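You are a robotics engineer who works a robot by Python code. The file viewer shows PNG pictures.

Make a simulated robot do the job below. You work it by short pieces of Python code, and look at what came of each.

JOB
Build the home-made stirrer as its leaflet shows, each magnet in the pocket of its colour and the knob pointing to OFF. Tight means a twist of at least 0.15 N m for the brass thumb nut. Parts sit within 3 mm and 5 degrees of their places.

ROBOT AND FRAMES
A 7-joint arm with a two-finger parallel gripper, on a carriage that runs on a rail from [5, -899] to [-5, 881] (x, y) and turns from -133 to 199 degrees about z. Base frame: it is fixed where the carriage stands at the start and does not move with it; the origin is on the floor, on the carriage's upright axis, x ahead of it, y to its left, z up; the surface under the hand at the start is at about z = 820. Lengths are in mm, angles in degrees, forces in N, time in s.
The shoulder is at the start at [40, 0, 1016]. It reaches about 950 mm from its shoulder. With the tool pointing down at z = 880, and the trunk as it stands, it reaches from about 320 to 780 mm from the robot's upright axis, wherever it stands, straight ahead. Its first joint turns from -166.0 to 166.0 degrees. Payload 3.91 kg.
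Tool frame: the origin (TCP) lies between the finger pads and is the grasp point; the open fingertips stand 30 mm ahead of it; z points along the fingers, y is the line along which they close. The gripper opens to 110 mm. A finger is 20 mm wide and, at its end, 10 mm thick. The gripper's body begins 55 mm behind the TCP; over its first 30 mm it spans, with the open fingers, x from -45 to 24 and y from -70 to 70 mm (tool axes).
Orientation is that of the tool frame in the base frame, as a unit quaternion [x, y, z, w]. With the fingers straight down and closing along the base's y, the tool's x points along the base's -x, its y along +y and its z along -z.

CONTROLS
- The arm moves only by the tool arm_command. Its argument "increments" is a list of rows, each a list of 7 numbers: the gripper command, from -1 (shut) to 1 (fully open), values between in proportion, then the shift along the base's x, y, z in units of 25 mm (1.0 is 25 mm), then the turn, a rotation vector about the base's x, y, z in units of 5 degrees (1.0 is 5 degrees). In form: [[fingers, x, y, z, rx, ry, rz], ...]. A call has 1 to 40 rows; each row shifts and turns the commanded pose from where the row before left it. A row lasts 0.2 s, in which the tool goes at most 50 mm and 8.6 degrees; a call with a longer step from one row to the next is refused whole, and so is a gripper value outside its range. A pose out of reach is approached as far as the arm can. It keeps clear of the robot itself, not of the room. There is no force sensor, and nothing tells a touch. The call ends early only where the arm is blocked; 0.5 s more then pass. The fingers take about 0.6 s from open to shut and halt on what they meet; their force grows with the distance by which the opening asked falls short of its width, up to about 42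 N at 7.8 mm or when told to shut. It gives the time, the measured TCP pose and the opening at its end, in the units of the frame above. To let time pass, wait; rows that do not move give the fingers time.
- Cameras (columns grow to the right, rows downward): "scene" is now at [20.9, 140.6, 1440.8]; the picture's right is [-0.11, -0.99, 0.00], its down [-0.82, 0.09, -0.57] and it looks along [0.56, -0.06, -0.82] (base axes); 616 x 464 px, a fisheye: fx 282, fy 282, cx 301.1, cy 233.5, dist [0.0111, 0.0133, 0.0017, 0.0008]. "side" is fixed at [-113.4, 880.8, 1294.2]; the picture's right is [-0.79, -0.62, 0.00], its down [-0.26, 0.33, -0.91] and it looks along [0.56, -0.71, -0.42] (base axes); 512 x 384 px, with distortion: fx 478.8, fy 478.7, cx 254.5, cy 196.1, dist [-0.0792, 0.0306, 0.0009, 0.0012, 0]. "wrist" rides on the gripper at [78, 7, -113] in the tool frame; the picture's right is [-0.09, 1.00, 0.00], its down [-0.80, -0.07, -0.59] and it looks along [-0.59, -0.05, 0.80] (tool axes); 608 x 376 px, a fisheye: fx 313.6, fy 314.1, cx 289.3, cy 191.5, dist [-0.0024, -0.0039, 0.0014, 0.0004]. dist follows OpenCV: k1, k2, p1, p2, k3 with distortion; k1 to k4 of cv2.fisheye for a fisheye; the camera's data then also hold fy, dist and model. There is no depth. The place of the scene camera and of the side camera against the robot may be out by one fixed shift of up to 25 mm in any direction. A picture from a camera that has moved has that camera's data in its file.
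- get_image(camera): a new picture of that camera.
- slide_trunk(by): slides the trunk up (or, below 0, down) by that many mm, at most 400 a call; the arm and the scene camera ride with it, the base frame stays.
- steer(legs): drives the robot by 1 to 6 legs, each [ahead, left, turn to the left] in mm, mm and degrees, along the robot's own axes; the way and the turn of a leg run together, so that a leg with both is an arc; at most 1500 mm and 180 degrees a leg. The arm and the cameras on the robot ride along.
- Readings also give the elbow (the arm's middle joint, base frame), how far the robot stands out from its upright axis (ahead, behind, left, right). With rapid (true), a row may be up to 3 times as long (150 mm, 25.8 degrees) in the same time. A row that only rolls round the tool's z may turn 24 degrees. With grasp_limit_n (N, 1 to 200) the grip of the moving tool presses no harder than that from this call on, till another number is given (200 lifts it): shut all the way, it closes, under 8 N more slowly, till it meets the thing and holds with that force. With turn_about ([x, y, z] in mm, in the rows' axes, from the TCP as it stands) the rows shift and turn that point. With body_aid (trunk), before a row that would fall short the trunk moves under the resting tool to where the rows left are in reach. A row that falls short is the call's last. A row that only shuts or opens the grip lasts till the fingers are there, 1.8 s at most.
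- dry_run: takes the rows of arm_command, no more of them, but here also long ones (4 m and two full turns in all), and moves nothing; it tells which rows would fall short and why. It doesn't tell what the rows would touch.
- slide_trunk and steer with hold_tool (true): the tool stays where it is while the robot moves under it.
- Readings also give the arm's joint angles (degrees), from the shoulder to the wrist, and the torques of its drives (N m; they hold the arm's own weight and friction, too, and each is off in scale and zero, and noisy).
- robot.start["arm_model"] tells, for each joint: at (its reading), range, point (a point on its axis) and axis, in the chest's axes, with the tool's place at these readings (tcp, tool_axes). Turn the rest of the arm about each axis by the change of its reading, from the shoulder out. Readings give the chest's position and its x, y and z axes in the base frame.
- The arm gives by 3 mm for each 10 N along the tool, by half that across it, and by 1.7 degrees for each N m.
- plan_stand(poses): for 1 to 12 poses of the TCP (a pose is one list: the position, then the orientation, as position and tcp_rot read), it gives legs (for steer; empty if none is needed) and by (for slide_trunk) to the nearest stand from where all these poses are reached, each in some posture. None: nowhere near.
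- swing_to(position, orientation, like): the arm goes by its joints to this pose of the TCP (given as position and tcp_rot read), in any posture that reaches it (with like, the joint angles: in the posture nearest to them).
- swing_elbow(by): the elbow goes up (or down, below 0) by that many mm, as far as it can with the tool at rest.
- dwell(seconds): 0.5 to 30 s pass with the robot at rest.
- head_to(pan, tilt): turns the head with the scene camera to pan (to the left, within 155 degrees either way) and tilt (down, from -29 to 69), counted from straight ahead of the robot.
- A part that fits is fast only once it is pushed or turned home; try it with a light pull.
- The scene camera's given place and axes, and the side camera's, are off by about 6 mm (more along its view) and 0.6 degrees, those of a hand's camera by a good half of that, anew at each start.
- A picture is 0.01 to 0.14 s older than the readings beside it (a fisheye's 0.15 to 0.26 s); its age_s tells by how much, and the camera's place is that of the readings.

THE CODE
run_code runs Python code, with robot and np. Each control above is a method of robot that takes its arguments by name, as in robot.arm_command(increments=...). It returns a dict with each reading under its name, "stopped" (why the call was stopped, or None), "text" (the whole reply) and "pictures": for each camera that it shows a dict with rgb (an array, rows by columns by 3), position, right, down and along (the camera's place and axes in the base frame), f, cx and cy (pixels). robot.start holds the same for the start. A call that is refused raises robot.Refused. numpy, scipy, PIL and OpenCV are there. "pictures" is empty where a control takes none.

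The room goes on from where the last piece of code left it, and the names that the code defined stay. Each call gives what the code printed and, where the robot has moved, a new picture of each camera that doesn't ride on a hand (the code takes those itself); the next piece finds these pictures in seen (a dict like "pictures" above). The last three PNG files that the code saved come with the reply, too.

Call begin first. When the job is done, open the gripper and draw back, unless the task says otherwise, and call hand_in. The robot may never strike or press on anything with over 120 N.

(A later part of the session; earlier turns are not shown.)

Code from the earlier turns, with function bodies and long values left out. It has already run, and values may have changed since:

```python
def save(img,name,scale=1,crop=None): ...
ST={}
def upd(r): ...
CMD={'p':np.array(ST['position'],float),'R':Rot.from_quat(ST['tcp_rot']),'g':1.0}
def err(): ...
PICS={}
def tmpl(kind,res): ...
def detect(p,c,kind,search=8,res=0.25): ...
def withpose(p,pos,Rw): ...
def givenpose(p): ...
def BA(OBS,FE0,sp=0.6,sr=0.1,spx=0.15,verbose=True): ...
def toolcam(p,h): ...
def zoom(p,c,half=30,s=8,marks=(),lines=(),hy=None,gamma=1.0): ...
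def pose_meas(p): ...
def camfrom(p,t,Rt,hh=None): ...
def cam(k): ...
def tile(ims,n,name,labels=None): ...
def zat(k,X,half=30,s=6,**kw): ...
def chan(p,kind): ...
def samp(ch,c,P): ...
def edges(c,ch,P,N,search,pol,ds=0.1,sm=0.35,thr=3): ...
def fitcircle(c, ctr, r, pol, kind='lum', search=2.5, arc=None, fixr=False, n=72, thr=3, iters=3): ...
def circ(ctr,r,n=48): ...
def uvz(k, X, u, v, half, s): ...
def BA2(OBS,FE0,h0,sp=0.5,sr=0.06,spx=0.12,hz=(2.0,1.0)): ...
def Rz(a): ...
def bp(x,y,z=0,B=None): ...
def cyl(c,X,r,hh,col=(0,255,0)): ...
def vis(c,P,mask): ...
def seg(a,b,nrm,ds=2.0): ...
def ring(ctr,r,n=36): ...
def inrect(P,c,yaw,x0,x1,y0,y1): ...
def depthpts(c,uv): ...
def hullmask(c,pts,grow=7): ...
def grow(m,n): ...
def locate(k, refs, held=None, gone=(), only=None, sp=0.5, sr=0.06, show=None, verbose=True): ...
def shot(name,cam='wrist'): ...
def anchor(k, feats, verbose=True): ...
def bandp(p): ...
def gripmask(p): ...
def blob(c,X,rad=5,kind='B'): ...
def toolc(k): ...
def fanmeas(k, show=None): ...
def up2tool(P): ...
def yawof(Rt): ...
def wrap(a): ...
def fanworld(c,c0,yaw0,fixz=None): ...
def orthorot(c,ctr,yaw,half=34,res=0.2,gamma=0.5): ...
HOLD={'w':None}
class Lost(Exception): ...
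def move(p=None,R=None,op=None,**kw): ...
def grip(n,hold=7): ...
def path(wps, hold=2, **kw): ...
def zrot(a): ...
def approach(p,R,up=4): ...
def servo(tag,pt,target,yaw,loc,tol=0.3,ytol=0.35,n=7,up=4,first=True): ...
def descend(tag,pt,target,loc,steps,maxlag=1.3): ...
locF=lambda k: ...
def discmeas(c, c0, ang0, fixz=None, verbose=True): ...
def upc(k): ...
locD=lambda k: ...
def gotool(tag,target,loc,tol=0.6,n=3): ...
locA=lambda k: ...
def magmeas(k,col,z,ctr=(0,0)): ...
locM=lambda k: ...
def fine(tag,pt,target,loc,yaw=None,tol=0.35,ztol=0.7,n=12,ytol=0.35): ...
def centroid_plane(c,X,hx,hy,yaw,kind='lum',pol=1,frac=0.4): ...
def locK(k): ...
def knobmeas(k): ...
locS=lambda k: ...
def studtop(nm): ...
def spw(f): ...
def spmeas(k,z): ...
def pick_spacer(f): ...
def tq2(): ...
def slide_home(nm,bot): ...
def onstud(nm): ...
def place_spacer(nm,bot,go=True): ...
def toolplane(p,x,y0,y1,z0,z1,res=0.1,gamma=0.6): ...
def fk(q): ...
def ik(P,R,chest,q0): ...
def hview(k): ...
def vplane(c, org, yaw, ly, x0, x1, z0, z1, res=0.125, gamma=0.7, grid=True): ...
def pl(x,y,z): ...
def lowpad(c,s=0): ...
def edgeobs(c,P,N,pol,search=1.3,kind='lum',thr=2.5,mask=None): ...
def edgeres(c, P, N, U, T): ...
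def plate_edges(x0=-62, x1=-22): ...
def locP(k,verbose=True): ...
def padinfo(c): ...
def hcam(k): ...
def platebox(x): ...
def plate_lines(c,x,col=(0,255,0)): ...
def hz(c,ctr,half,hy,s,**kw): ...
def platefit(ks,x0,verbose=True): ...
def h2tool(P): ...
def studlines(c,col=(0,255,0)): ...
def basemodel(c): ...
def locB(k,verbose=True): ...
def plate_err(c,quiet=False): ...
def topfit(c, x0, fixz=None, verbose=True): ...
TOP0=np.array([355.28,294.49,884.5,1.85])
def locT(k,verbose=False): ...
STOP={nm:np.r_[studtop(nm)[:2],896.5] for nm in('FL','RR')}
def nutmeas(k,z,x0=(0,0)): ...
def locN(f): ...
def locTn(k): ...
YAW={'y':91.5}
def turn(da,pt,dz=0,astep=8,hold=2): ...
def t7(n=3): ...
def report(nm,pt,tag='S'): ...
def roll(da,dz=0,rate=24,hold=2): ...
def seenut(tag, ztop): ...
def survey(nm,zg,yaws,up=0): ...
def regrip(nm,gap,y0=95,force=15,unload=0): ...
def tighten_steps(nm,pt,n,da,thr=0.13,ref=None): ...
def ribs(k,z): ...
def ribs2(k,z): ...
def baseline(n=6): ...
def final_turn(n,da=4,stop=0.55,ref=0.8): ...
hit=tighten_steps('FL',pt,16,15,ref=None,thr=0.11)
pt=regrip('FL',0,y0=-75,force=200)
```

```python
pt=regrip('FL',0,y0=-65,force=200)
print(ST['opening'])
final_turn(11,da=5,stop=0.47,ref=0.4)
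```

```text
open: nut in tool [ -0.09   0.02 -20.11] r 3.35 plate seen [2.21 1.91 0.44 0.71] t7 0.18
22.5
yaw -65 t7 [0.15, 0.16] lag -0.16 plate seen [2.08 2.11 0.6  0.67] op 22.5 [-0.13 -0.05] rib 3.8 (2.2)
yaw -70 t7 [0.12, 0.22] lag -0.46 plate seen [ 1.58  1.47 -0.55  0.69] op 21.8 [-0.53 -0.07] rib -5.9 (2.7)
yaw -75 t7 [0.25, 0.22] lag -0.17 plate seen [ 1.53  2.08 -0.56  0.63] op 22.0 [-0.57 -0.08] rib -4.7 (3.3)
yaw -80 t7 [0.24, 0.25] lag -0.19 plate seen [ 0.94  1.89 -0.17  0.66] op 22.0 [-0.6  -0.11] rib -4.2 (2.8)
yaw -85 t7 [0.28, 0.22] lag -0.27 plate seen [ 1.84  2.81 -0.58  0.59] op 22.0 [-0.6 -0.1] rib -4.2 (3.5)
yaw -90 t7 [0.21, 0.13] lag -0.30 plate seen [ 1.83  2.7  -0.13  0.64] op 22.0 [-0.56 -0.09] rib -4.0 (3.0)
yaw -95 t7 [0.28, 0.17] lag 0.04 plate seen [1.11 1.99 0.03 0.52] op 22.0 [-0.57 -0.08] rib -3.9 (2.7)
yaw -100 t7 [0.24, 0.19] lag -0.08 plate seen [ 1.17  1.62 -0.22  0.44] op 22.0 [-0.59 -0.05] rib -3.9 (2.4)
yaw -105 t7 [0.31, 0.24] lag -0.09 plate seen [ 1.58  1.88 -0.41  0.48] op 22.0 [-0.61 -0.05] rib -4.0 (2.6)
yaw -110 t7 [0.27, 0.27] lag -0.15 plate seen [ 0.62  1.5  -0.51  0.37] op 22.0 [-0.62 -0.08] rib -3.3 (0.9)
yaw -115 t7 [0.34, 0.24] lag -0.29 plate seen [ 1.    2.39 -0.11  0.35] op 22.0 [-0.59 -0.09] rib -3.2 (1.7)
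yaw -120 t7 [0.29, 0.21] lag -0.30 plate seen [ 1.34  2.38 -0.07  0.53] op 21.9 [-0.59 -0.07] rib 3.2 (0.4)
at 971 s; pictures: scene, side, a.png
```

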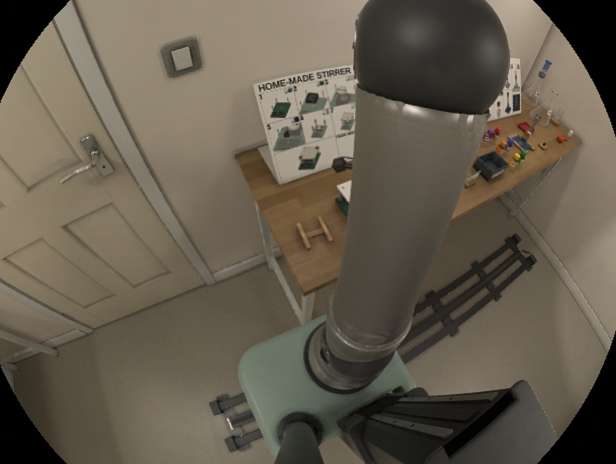

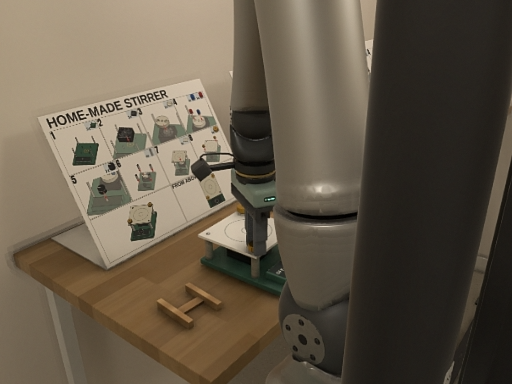

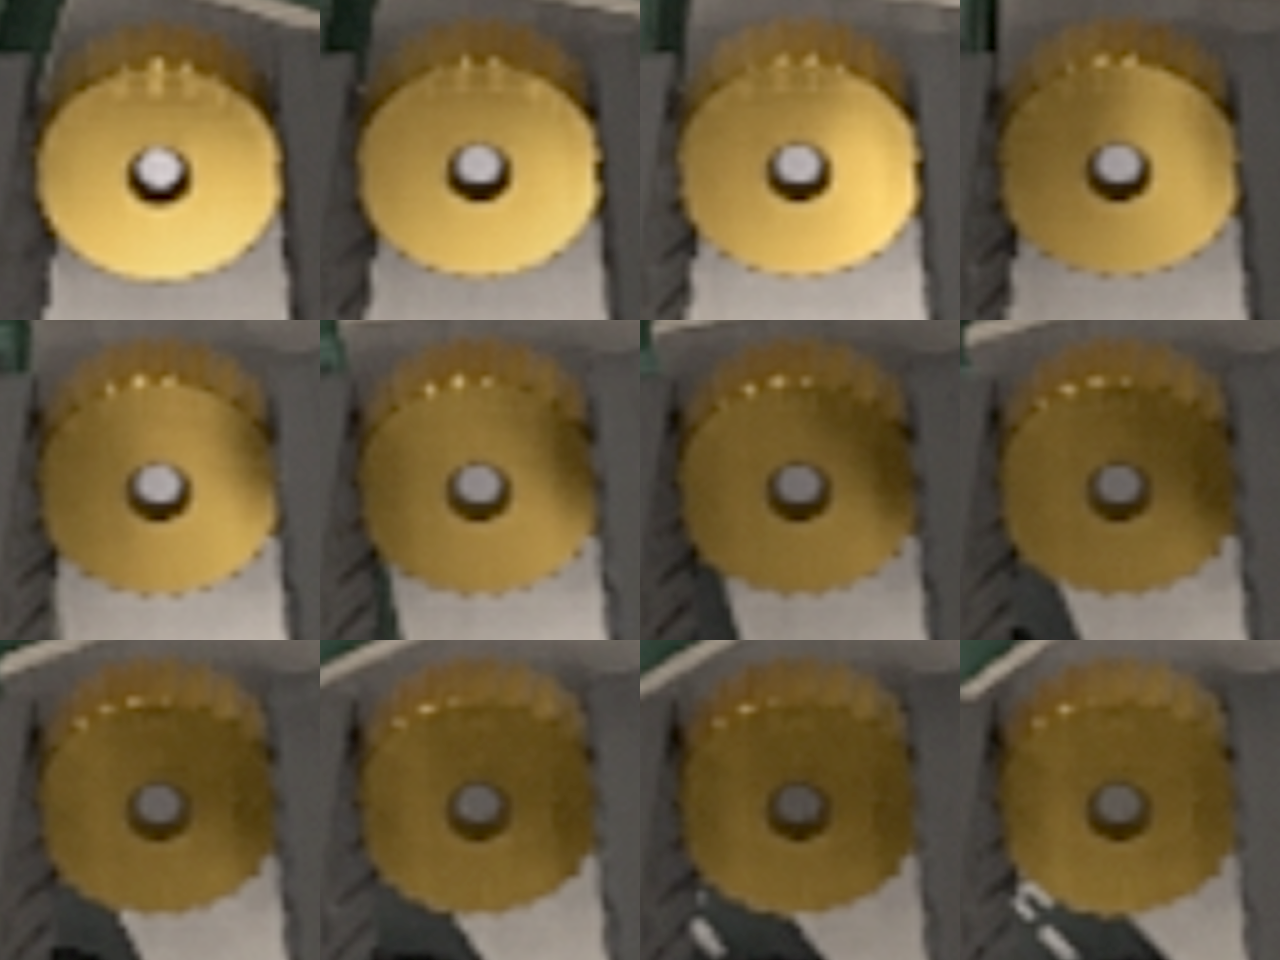

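```python
final_turn(11,da=5,stop=0.45,ref=0.0)
```

```text
yaw -120 t7 [0.21, 0.12] lag -0.30 plate seen [ 1.35  2.4  -0.07  0.56] op 21.9 [-0.6  -0.09] rib 4.3 (0.9)
yaw -125 t7 [0.33, 0.23] lag -0.22 plate seen [ 1.15  2.25 -0.45  0.44] op 21.9 [-0.53 -0.09] rib -5.2 (0.7)
yaw -130 t7 [0.3, 0.22] lag -0.30 plate seen [ 1.55  1.95 -0.05  0.47] op 21.9 [-0.5  -0.09] rib 4.2 (2.0)
yaw -135 t7 [0.3, 0.23] lag -0.29 plate seen [ 1.46  1.52 -0.38  0.46] op 21.9 [-0.5  -0.08] rib 6.3 (0.2)
yaw -140 t7 [0.3, 0.2] lag -0.01 plate seen [ 1.12  2.23 -0.22  0.33] op 21.9 [-0.54 -0.09] rib -2.3 (0.6)
yaw -145 t7 [0.32, 0.28] lag 0.02 plate seen [ 1.56  2.71 -0.73  0.31] op 21.9 [-0.53 -0.1 ] rib -4.7 (2.3)
yaw -150 t7 [0.39, 0.3] lag -0.02 plate seen [ 1.35  1.66 -0.11  0.2 ] op 21.9 [-0.5  -0.09] rib 6.6 (1.4)
yaw -155 t7 [0.38, 0.27] lag -0.01 plate seen [ 0.37  2.5  -0.28  0.24] op 21.9 [-0.44 -0.1 ] rib 2.8 (1.3)
yaw -160 t7 [0.38, 0.26] lag -0.07 plate seen [ 0.56  2.63 -0.98  0.2 ] op 21.9 [-0.36 -0.1 ] rib 2.1 (0.5)
yaw -165 t7 [0.38, 0.32] lag -0.10 plate seen [-0.28  2.76 -0.31  0.19] op 21.9 [-0.33 -0.09] rib 4.9 (0.8)
yaw -170 t7 [0.36, 0.25] lag -0.04 plate seen [ 0.54  2.32 -0.66  0.18] op 22.0 [-0.27 -0.11] rib 6.8 (0.7)
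yaw -175 t7 [0.31, 0.26] lag -0.11 plate seen [-0.25  2.27  0.06  0.19] op 22.0 [-0.25 -0.12] rib 5.3 (0.8)
at 983 s; pictures: scene, side, a.png
```

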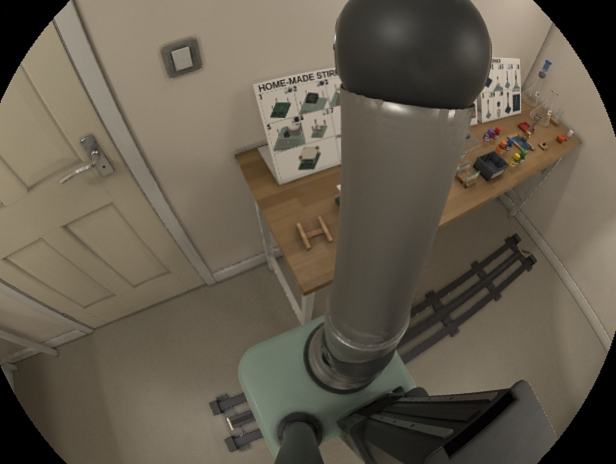

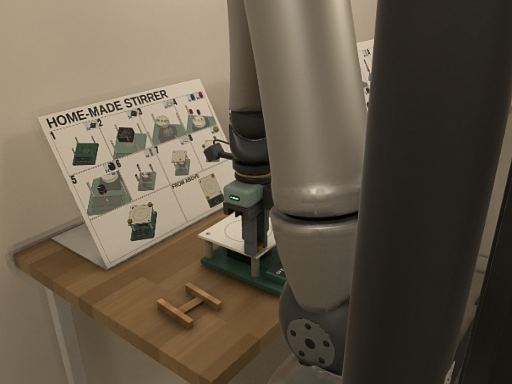

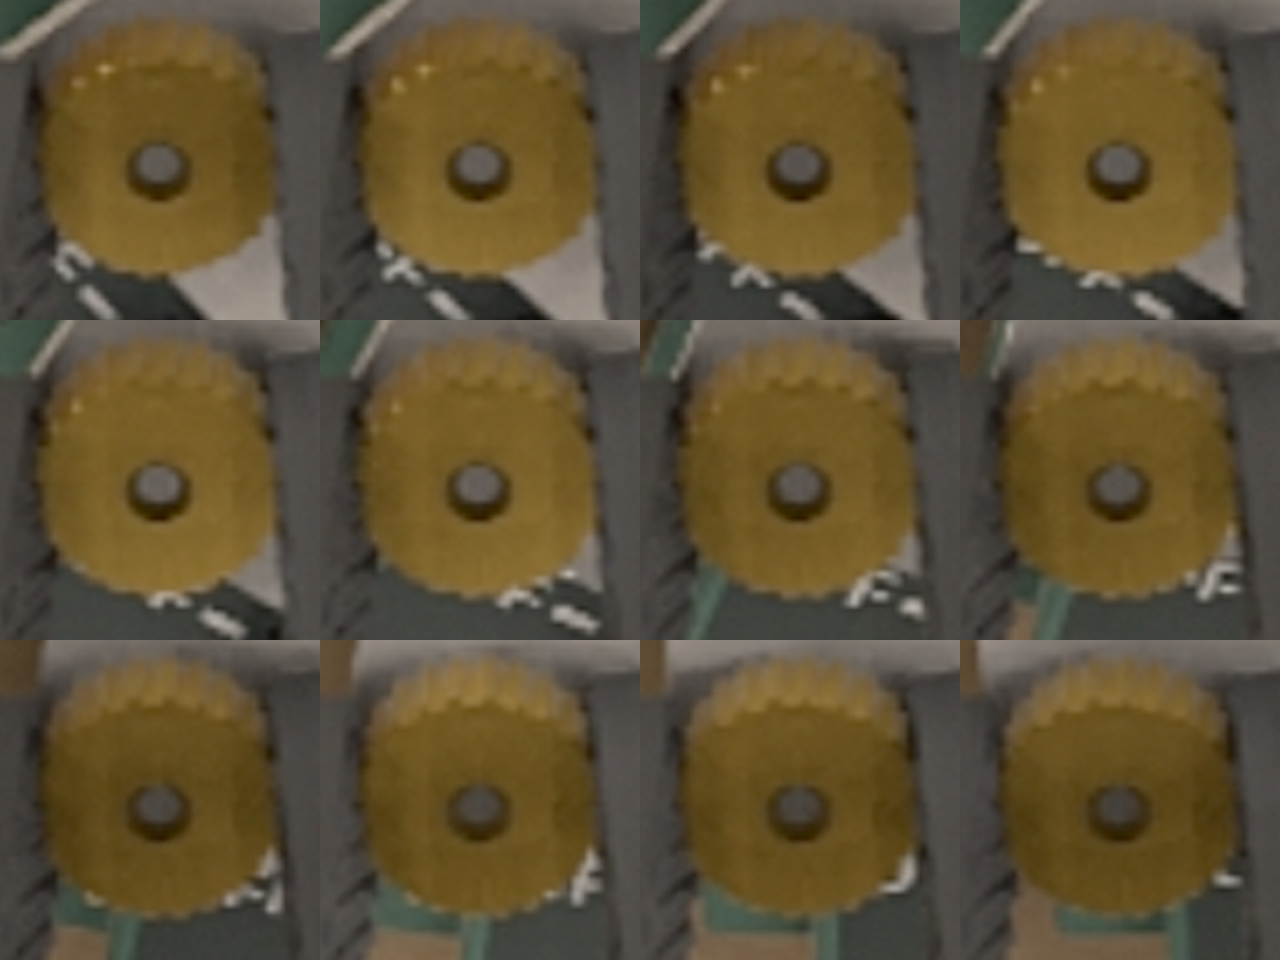

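```python
pt=regrip('FL',0,y0=-85,force=200)
print(ST['opening'])
final_turn(7,da=5,stop=0.46,ref=0.0)
```

```text
open: nut in tool [ -0.59  -0.47 -20.01] r 3.34 plate seen [ 0.75  1.89 -0.16  0.51] t7 0.12
  open: nut in tool [ -0.57  -0.45 -20.04] r 3.36 plate seen [ 0.81  1.89 -0.25  0.57] t7 0.09
  open: nut in tool [  0.28  -0.3  -19.97] r 3.35 plate seen [ 1.83  1.9  -0.56  0.59] t7 0.06
22.5
yaw -85 t7 [0.13, 0.12] lag -0.35 plate seen [ 1.96  1.96 -0.64  0.59] op 22.5 [ 0.2  -0.11] rib -0.7 (2.6)
yaw -90 t7 [0.2, 0.2] lag -0.17 plate seen [ 1.59  1.58 -0.83  0.56] op 22.4 [ 0.3 -0.1] rib 2.5 (3.1)
yaw -95 t7 [0.19, 0.21] lag -0.14 plate seen [ 1.54  3.2  -0.78  0.58] op 22.6 [-0.01 -0.05] rib -7.4 (2.5)
yaw -100 t7 [0.26, 0.19] lag -0.35 plate seen [ 1.13  1.58 -0.13  0.47] op 21.9 [ 0.11 -0.02] rib -1.9 (2.5)
yaw -105 t7 [0.35, 0.23] lag -0.28 plate seen [ 2.1   2.43 -0.69  0.37] op 21.6 [-0.08 -0.03] rib -0.5 (2.1)
yaw -110 t7 [0.25, 0.18] lag -0.10 plate seen [ 1.61  2.29 -0.1   0.47] op 21.6 [-0.09 -0.02] rib 0.6 (1.8)
yaw -115 t7 [0.36, 0.31] lag 0.01 plate seen [ 1.69  2.03 -0.69  0.31] op 21.6 [-0.02 -0.07] rib -1.7 (1.3)
yaw -120 t7 [0.37, 0.3] lag -0.13 plate seen [ 1.6   1.33 -0.5   0.3 ] op 21.6 [-0.07 -0.05] rib 2.6 (1.1)
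at 998 s; pictures: scene, side, a.png
```

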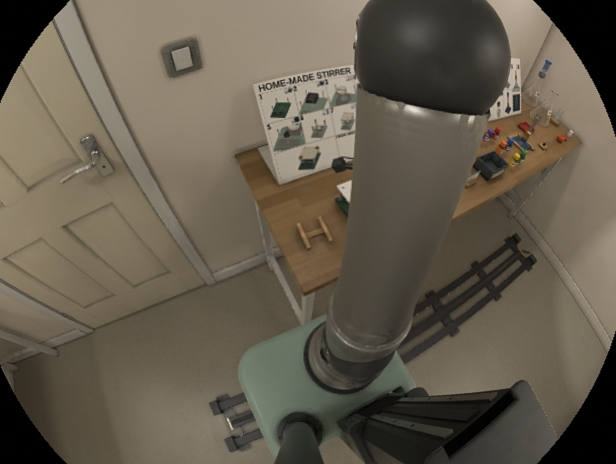

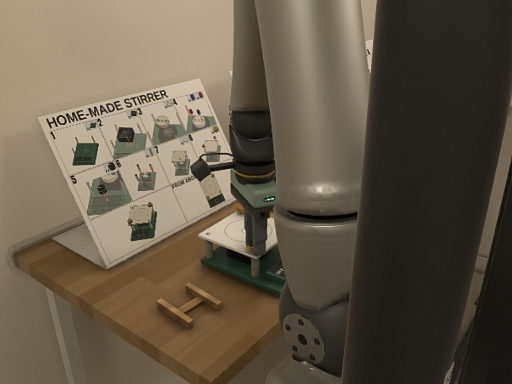

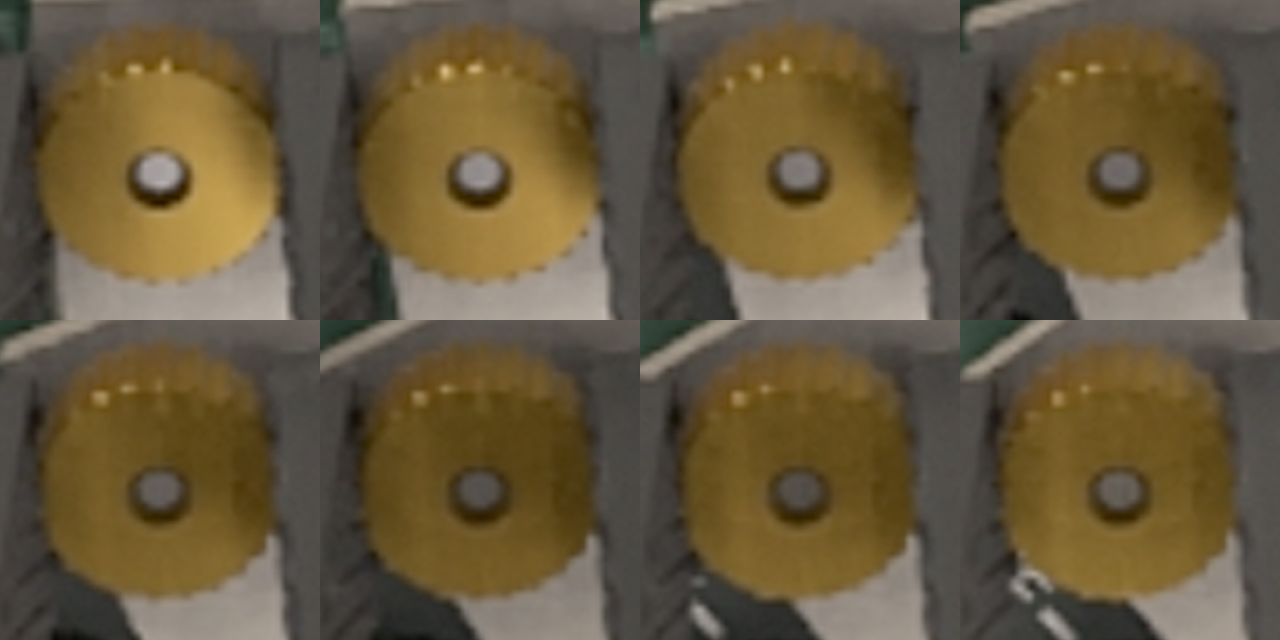

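```python
final_turn(9,da=5,stop=0.47,ref=0.0)
```

```text
yaw -120 t7 [0.3, 0.22] lag -0.26 plate seen [ 1.7   1.42 -0.63  0.46] op 21.6 [-0.06 -0.06] rib 2.9 (0.9)
yaw -125 t7 [0.41, 0.25] lag -0.17 plate seen [ 1.41  1.58 -0.48  0.29] op 21.6 [-0.05 -0.05] rib -2.5 (0.5)
yaw -130 t7 [0.33, 0.24] lag 0.05 plate seen [ 1.36  1.72 -0.3   0.39] op 21.6 [-0.01 -0.07] rib 1.8 (1.1)
yaw -135 t7 [0.4, 0.31] lag -0.18 plate seen [ 1.53  2.01 -0.76  0.47] op 21.6 [-0.01 -0.05] rib -2.8 (0.6)
yaw -140 t7 [0.35, 0.3] lag 0.10 plate seen [ 1.45  1.45 -0.98  0.28] op 21.7 [-0.02 -0.06] rib -2.4 (1.3)
yaw -145 t7 [0.54, 0.42] lag 0.39 plate seen [ 0.97  2.   -0.8   0.32] op 21.8 [-0.05 -0.05] rib -5.5 (2.2)
at 1004 s; pictures: scene, side, a.png
```

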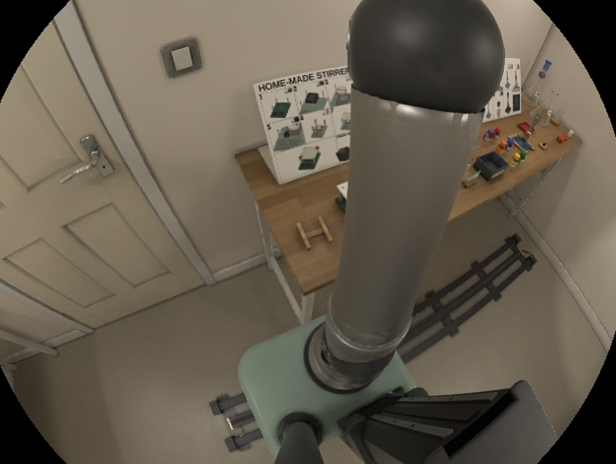

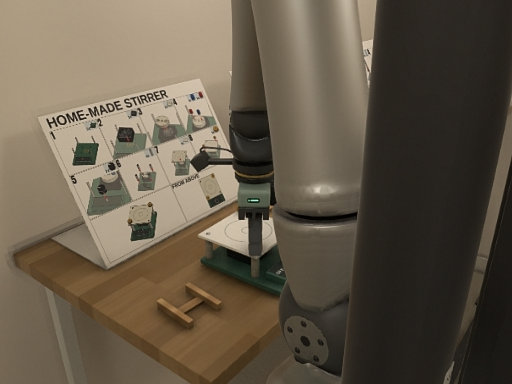

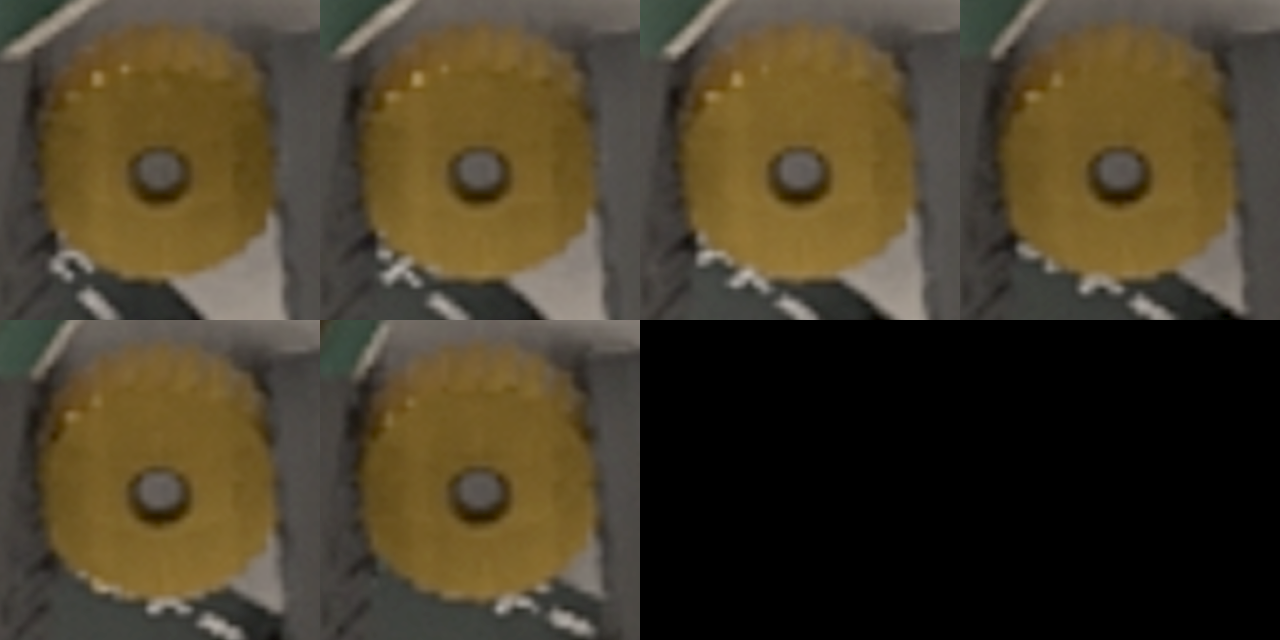

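```python
HOLD['w']=None
move(op=40,hold=4)
print('t7 released',ST['joint torques'][6])
move(CMD['p']+[0,0,12],op=40,step=4,hold=2)
move(op=80,hold=4)
X=survey('FL',TOP0[2]+13.5,[-170,-90,0,90])
shot('S'); save(PICS['S']['rgb'],'a.png',2)
```

```text
t 1005.2 pos [302.6, 345.6, 916.8] op 39.7 err [ 1.71 -0.52 -0.6 ] [-0.14  0.07 -0.09] q [4.2, 9.7, -35.6, 134.9, 9.1, 37.5, 98.0] stopped None
t7 released 0.1
 t 1006.3 pos [301.4, 346.4, 928.9] op 39.7 err [ 0.51  0.28 -0.5 ] [-0.14  0.07 -0.09] q [3.4, 7.9, -36.2, 134.3, 7.2, 39.5, 99.7] stopped None
 t 1007.7 pos [301.4, 346.3, 928.9] op 79.9 err [ 0.51  0.18 -0.5 ] [-0.14  0.07 -0.09] q [3.4, 7.9, -36.2, 134.3, 7.2, 39.5, 99.7] stopped None
  yaw -170 hole [ -1.    -1.04 898.  ] r 3.28 q 1.00 plate seen [ 1.22  3.08 -0.91  0.17]
  yaw -90 hole [ -0.42  -0.48 898.  ] r 3.33 q 1.00 plate seen [ 0.79  2.54 -0.4   0.57]
  yaw 0 hole [ -1.13  -0.99 898.  ] r 3.38 q 0.93 plate seen [1.4  3.04 0.01 0.02]
  yaw 90 hole [ -0.61  -0.78 898.  ] r 3.31 q 1.00 plate seen [ 0.83  2.48 -0.36  0.34]
nut top [-0.76 -0.85 13.31] gap -0.19 [array([-0.3, -0.6]), array([-0.6,  0.5]), array([0.3, 0.4]), array([ 0.3, -0.3])]
at 1015 s; pictures: scene, side, a.png
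```

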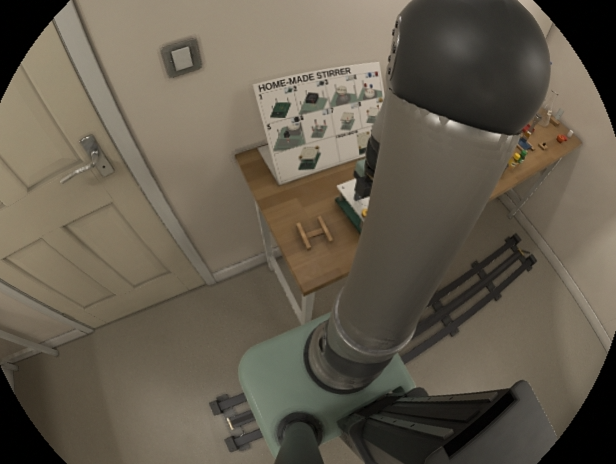

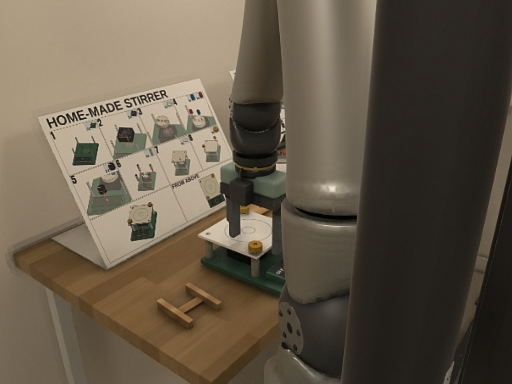

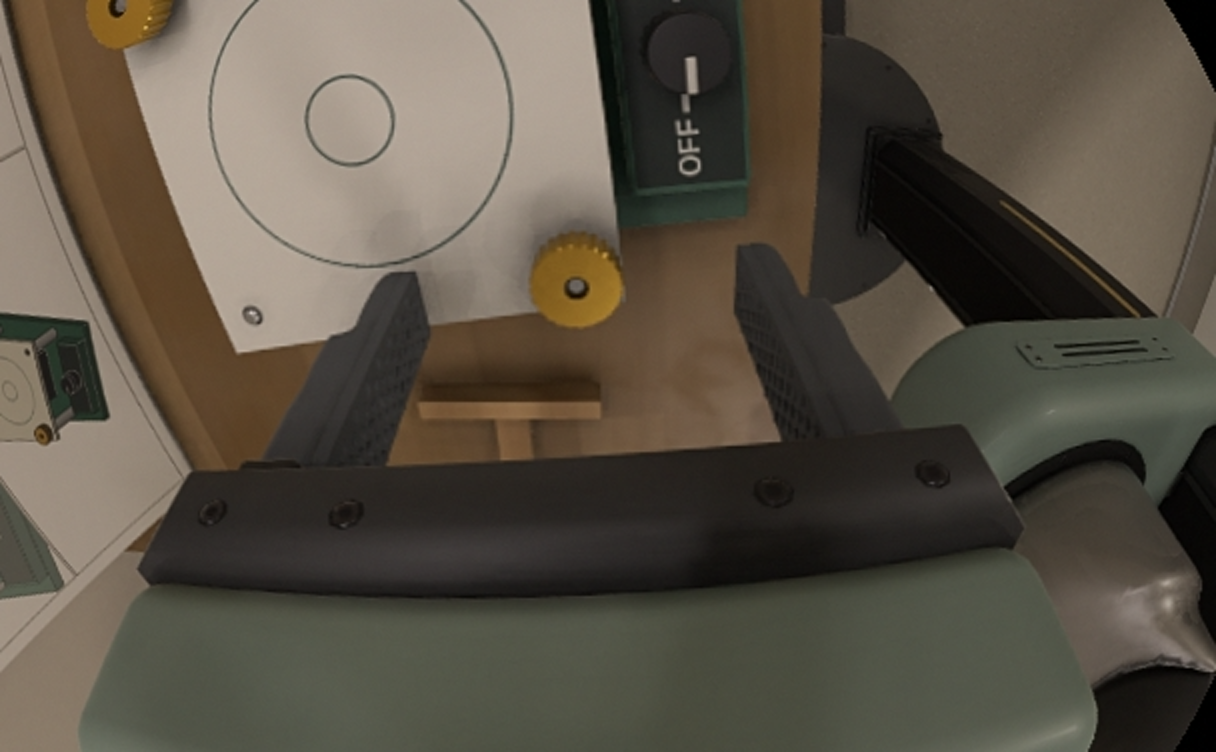

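```python
print(STOP)
move([CMD['p'][0],CMD['p'][1],965],op=80,step=10,hold=1)
roll(-75-YAW['y'],hold=3)
d=np.array(STOP['RR'][:2])-np.array(STOP['FL'][:2])
move([CMD['p'][0]+d[0],CMD['p'][1]+d[1],965],op=40,step=15,hold=3)
move([CMD['p'][0],CMD['p'][1],938],op=40,step=6,hold=4)
shot('S'); c=locT('S'); print('tcp - RR',c['t']-np.r_[STOP['RR'][:2],TOP0[2]+33.5], c['seen']-TOP0)
save(PICS['S']['rgb'],'a.png',2)
```

```text
{'FL': array([301.47, 344.98, 896.5 ]), 'RR': array([408.36, 243.84, 896.5 ])}
 t 1016.1 pos [300.3, 345.6, 965.1] op 79.9 err [-0.59 -0.52  0.1 ] [ 0.08 -0.08 -0.4 ] q [27.0, 2.2, -11.0, 132.2, 0.7, 45.6, -128.6] stopped None
 t 1020.9 pos [409.1, 245.8, 966.4] op 39.8 err [1.32 0.82 1.4 ] [ 0.   0.  -0.3] q [26.0, 21.9, -16.2, 105.5, 7.5, 53.5, 29.3] stopped None
 t 1022.8 pos [408.9, 244.2, 936.6] op 39.8 err [ 1.12 -0.78 -1.4 ] [ 0.   0.  -0.3] q [26.5, 24.2, -15.8, 107.3, 8.5, 49.5, 28.4] stopped None
tcp - RR [-0.6 -0.8 20.4] [ 1.56  2.14 -0.63  0.3 ]
at 1023 s; pictures: scene, side, a.png
```

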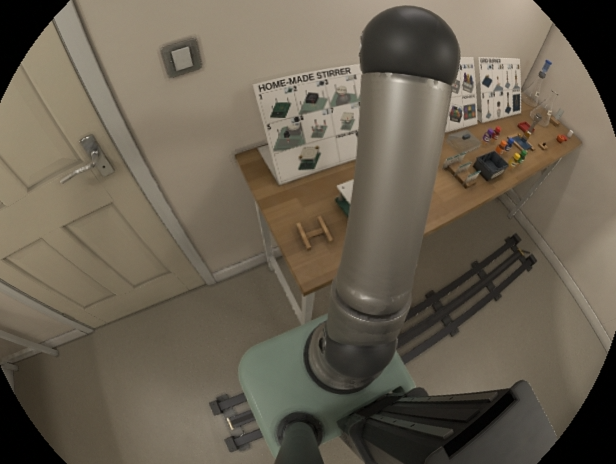

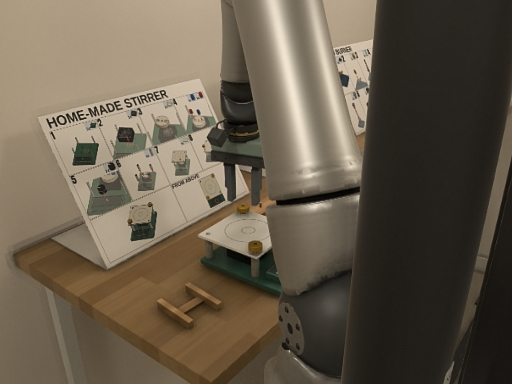

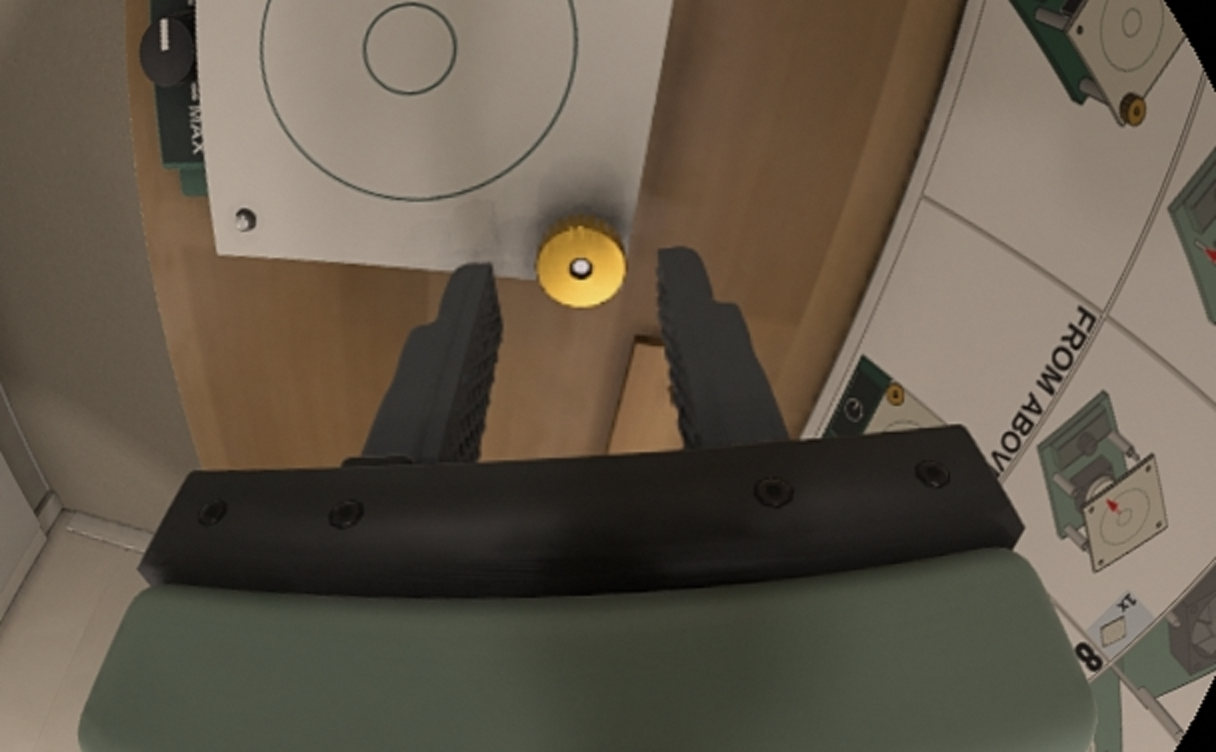

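```python
move(CMD['p']+[0.4,0.5,-19.5],op=40,step=4,hold=3)
pt=regrip('RR',0,y0=-75,force=200)
print(ST['opening'])
final_turn(9,da=3,stop=0.44,ref=0.3)
```

```text
t 1024.5 pos [407.7, 244.6, 919.5] op 39.8 err [-0.48 -0.88  1.  ] [-0.07 -0.09 -0.3 ] q [26.8, 25.9, -15.4, 108.2, 9.2, 47.0, 27.8] stopped None
  open: nut in tool [ -0.79   0.97 -22.21] r 3.32 plate seen [0.36 2.11 0.12 0.39] t7 0.11
  open: nut in tool [ -0.06   0.19 -20.15] r 3.35 plate seen [ 1.1   1.59 -1.42  0.35] t7 0.1
21.9
yaw -75 t7 [0.05, 0.21] lag -0.04 plate seen [ 1.05  1.62 -1.39  0.43] op 21.9 [-0.31 -0.1 ] rib 1.1 (1.7)
yaw -78 t7 [0.45, 0.35] lag 0.24 plate seen [ 0.82  2.77 -0.29  0.24] op 21.9 [-0.26 -0.1 ] rib 1.4 (1.7)
at 1030 s; pictures: scene, side, a.png
```

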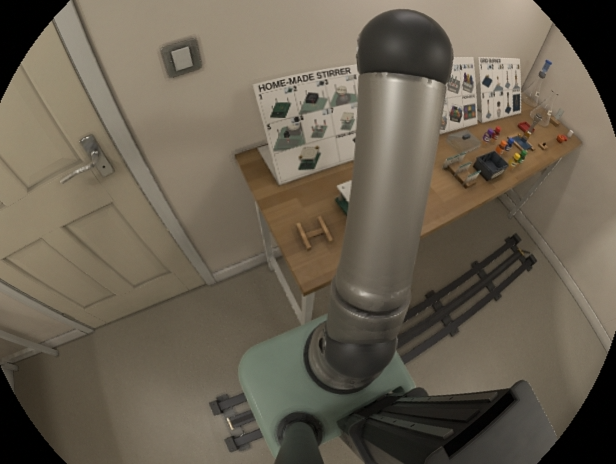

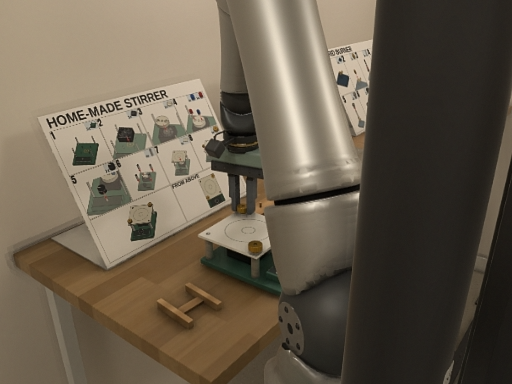

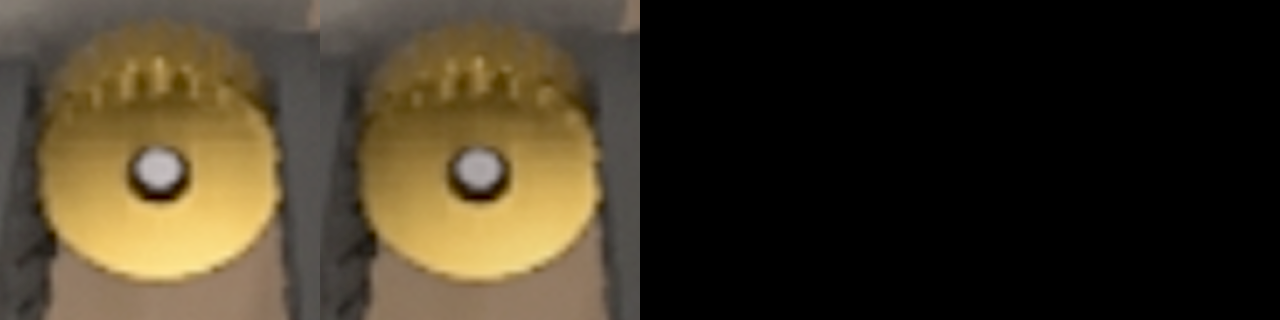

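```python
HOLD['w']=None
move(op=40,hold=4)
move([CMD['p'][0],CMD['p'][1],965],op=40,step=6,hold=1)
move([330,295,1010],op=80,step=15,hold=1)
roll(-175-YAW['y'],hold=5)
shot('F1'); save(PICS['F1']['rgb'],'a.png',2)
roll(175,hold=5)
shot('F2'); save(PICS['F2']['rgb'],'b.png',2)
```

```text
t 1031.0 pos [408.0, 246.4, 915.9] op 39.7 err [-0.6   0.4  -0.61] [-0.09  0.07 -0.39] q [26.1, 26.0, -16.1, 108.5, 9.6, 46.7, 30.6] stopped None
 t 1033.2 pos [408.4, 245.9, 963.6] op 39.7 err [-0.2 -0.1 -1.4] [-0.09  0.07 -0.39] q [25.2, 22.0, -17.2, 105.8, 7.9, 53.2, 32.0] stopped None
 t 1035.0 pos [330.2, 295.6, 1010.4] op 79.8 err [0.2 0.6 0.4] [ 0.    0.   -0.39] q [22.8, 6.0, -19.0, 119.5, 2.3, 54.8, 34.8] stopped None
at 1040 s; pictures: scene, side, a.png, b.png
```

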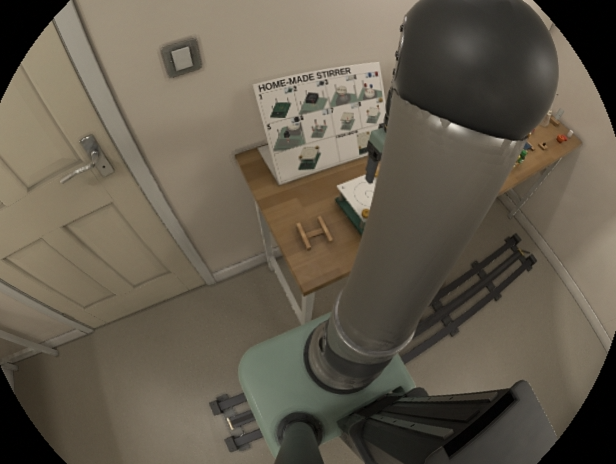

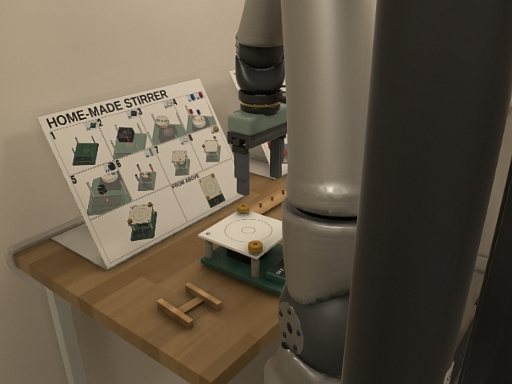

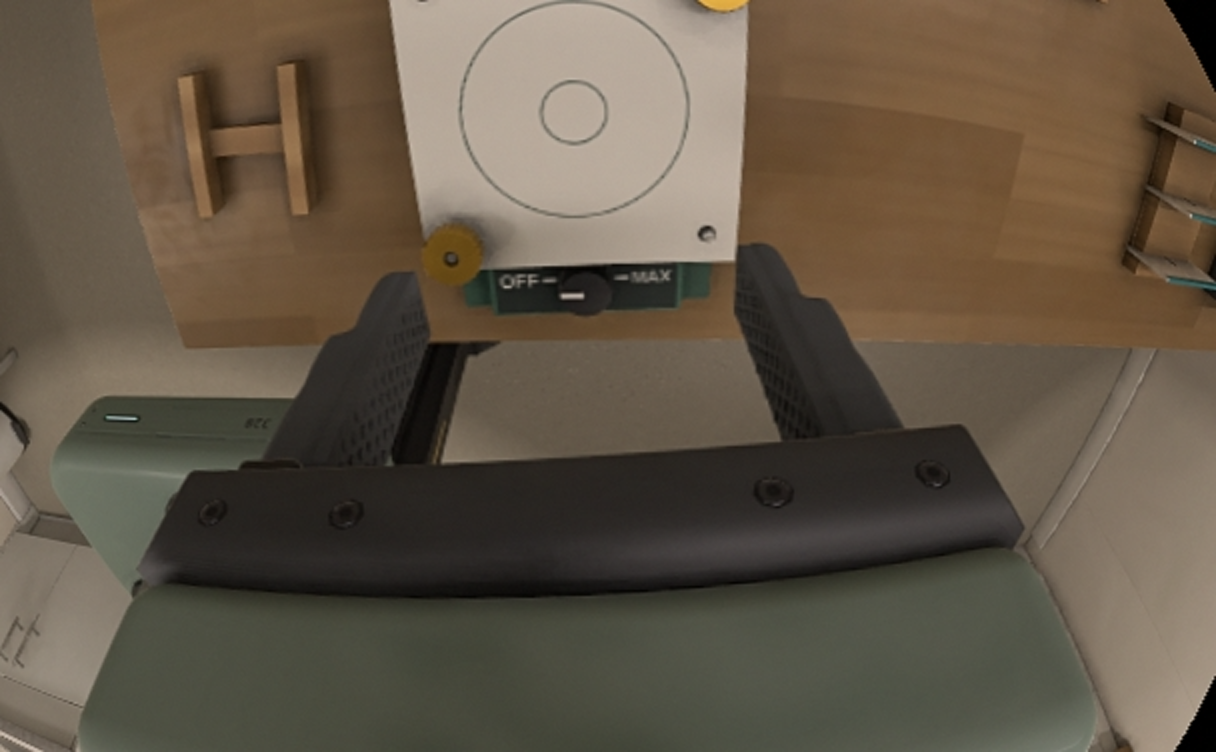

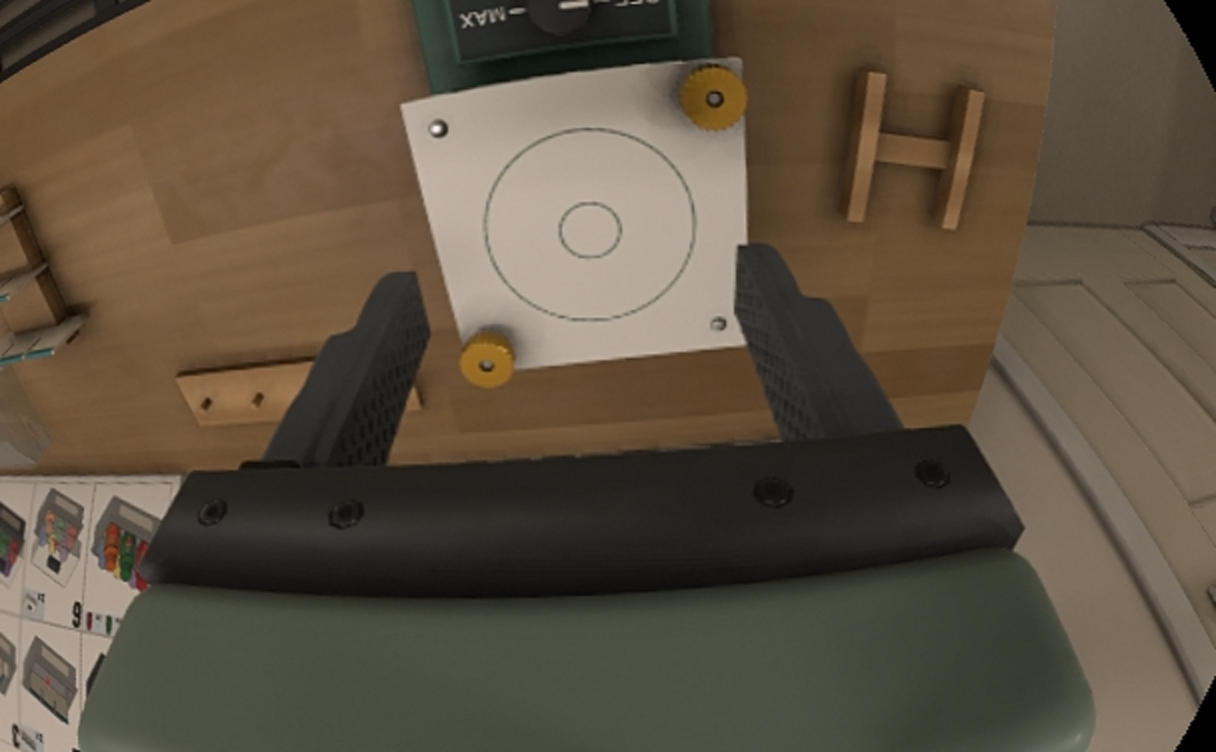

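```python
move([310,470,1100],op=100,step=20,hold=2)
upd(robot.head_to(pan=-45,tilt=55))
roll(-175,hold=5)
shot('F3'); 
shot('F4','side'); shot('F5','scene')
from PIL import Image
a=robot.start['pictures']['side']['rgb']; b=PICS['F4']['rgb']
save(np.hstack([a,b]),'a.png',1.6)
save(PICS['F3']['rgb'],'b.png',2)
save(PICS['F5']['rgb'],'c.png',2)
```

```text
t 1042.3 pos [309.4, 470.0, 1100.5] op 100.0 err [-0.6  0.   0.5] [ 0.11 -0.23 -0.23] q [16.2, -15.6, -0.5, 125.4, 0.0, 70.0, -16.8] stopped None
at 1046 s; pictures: scene, side, a.png, b.png, c.png
```

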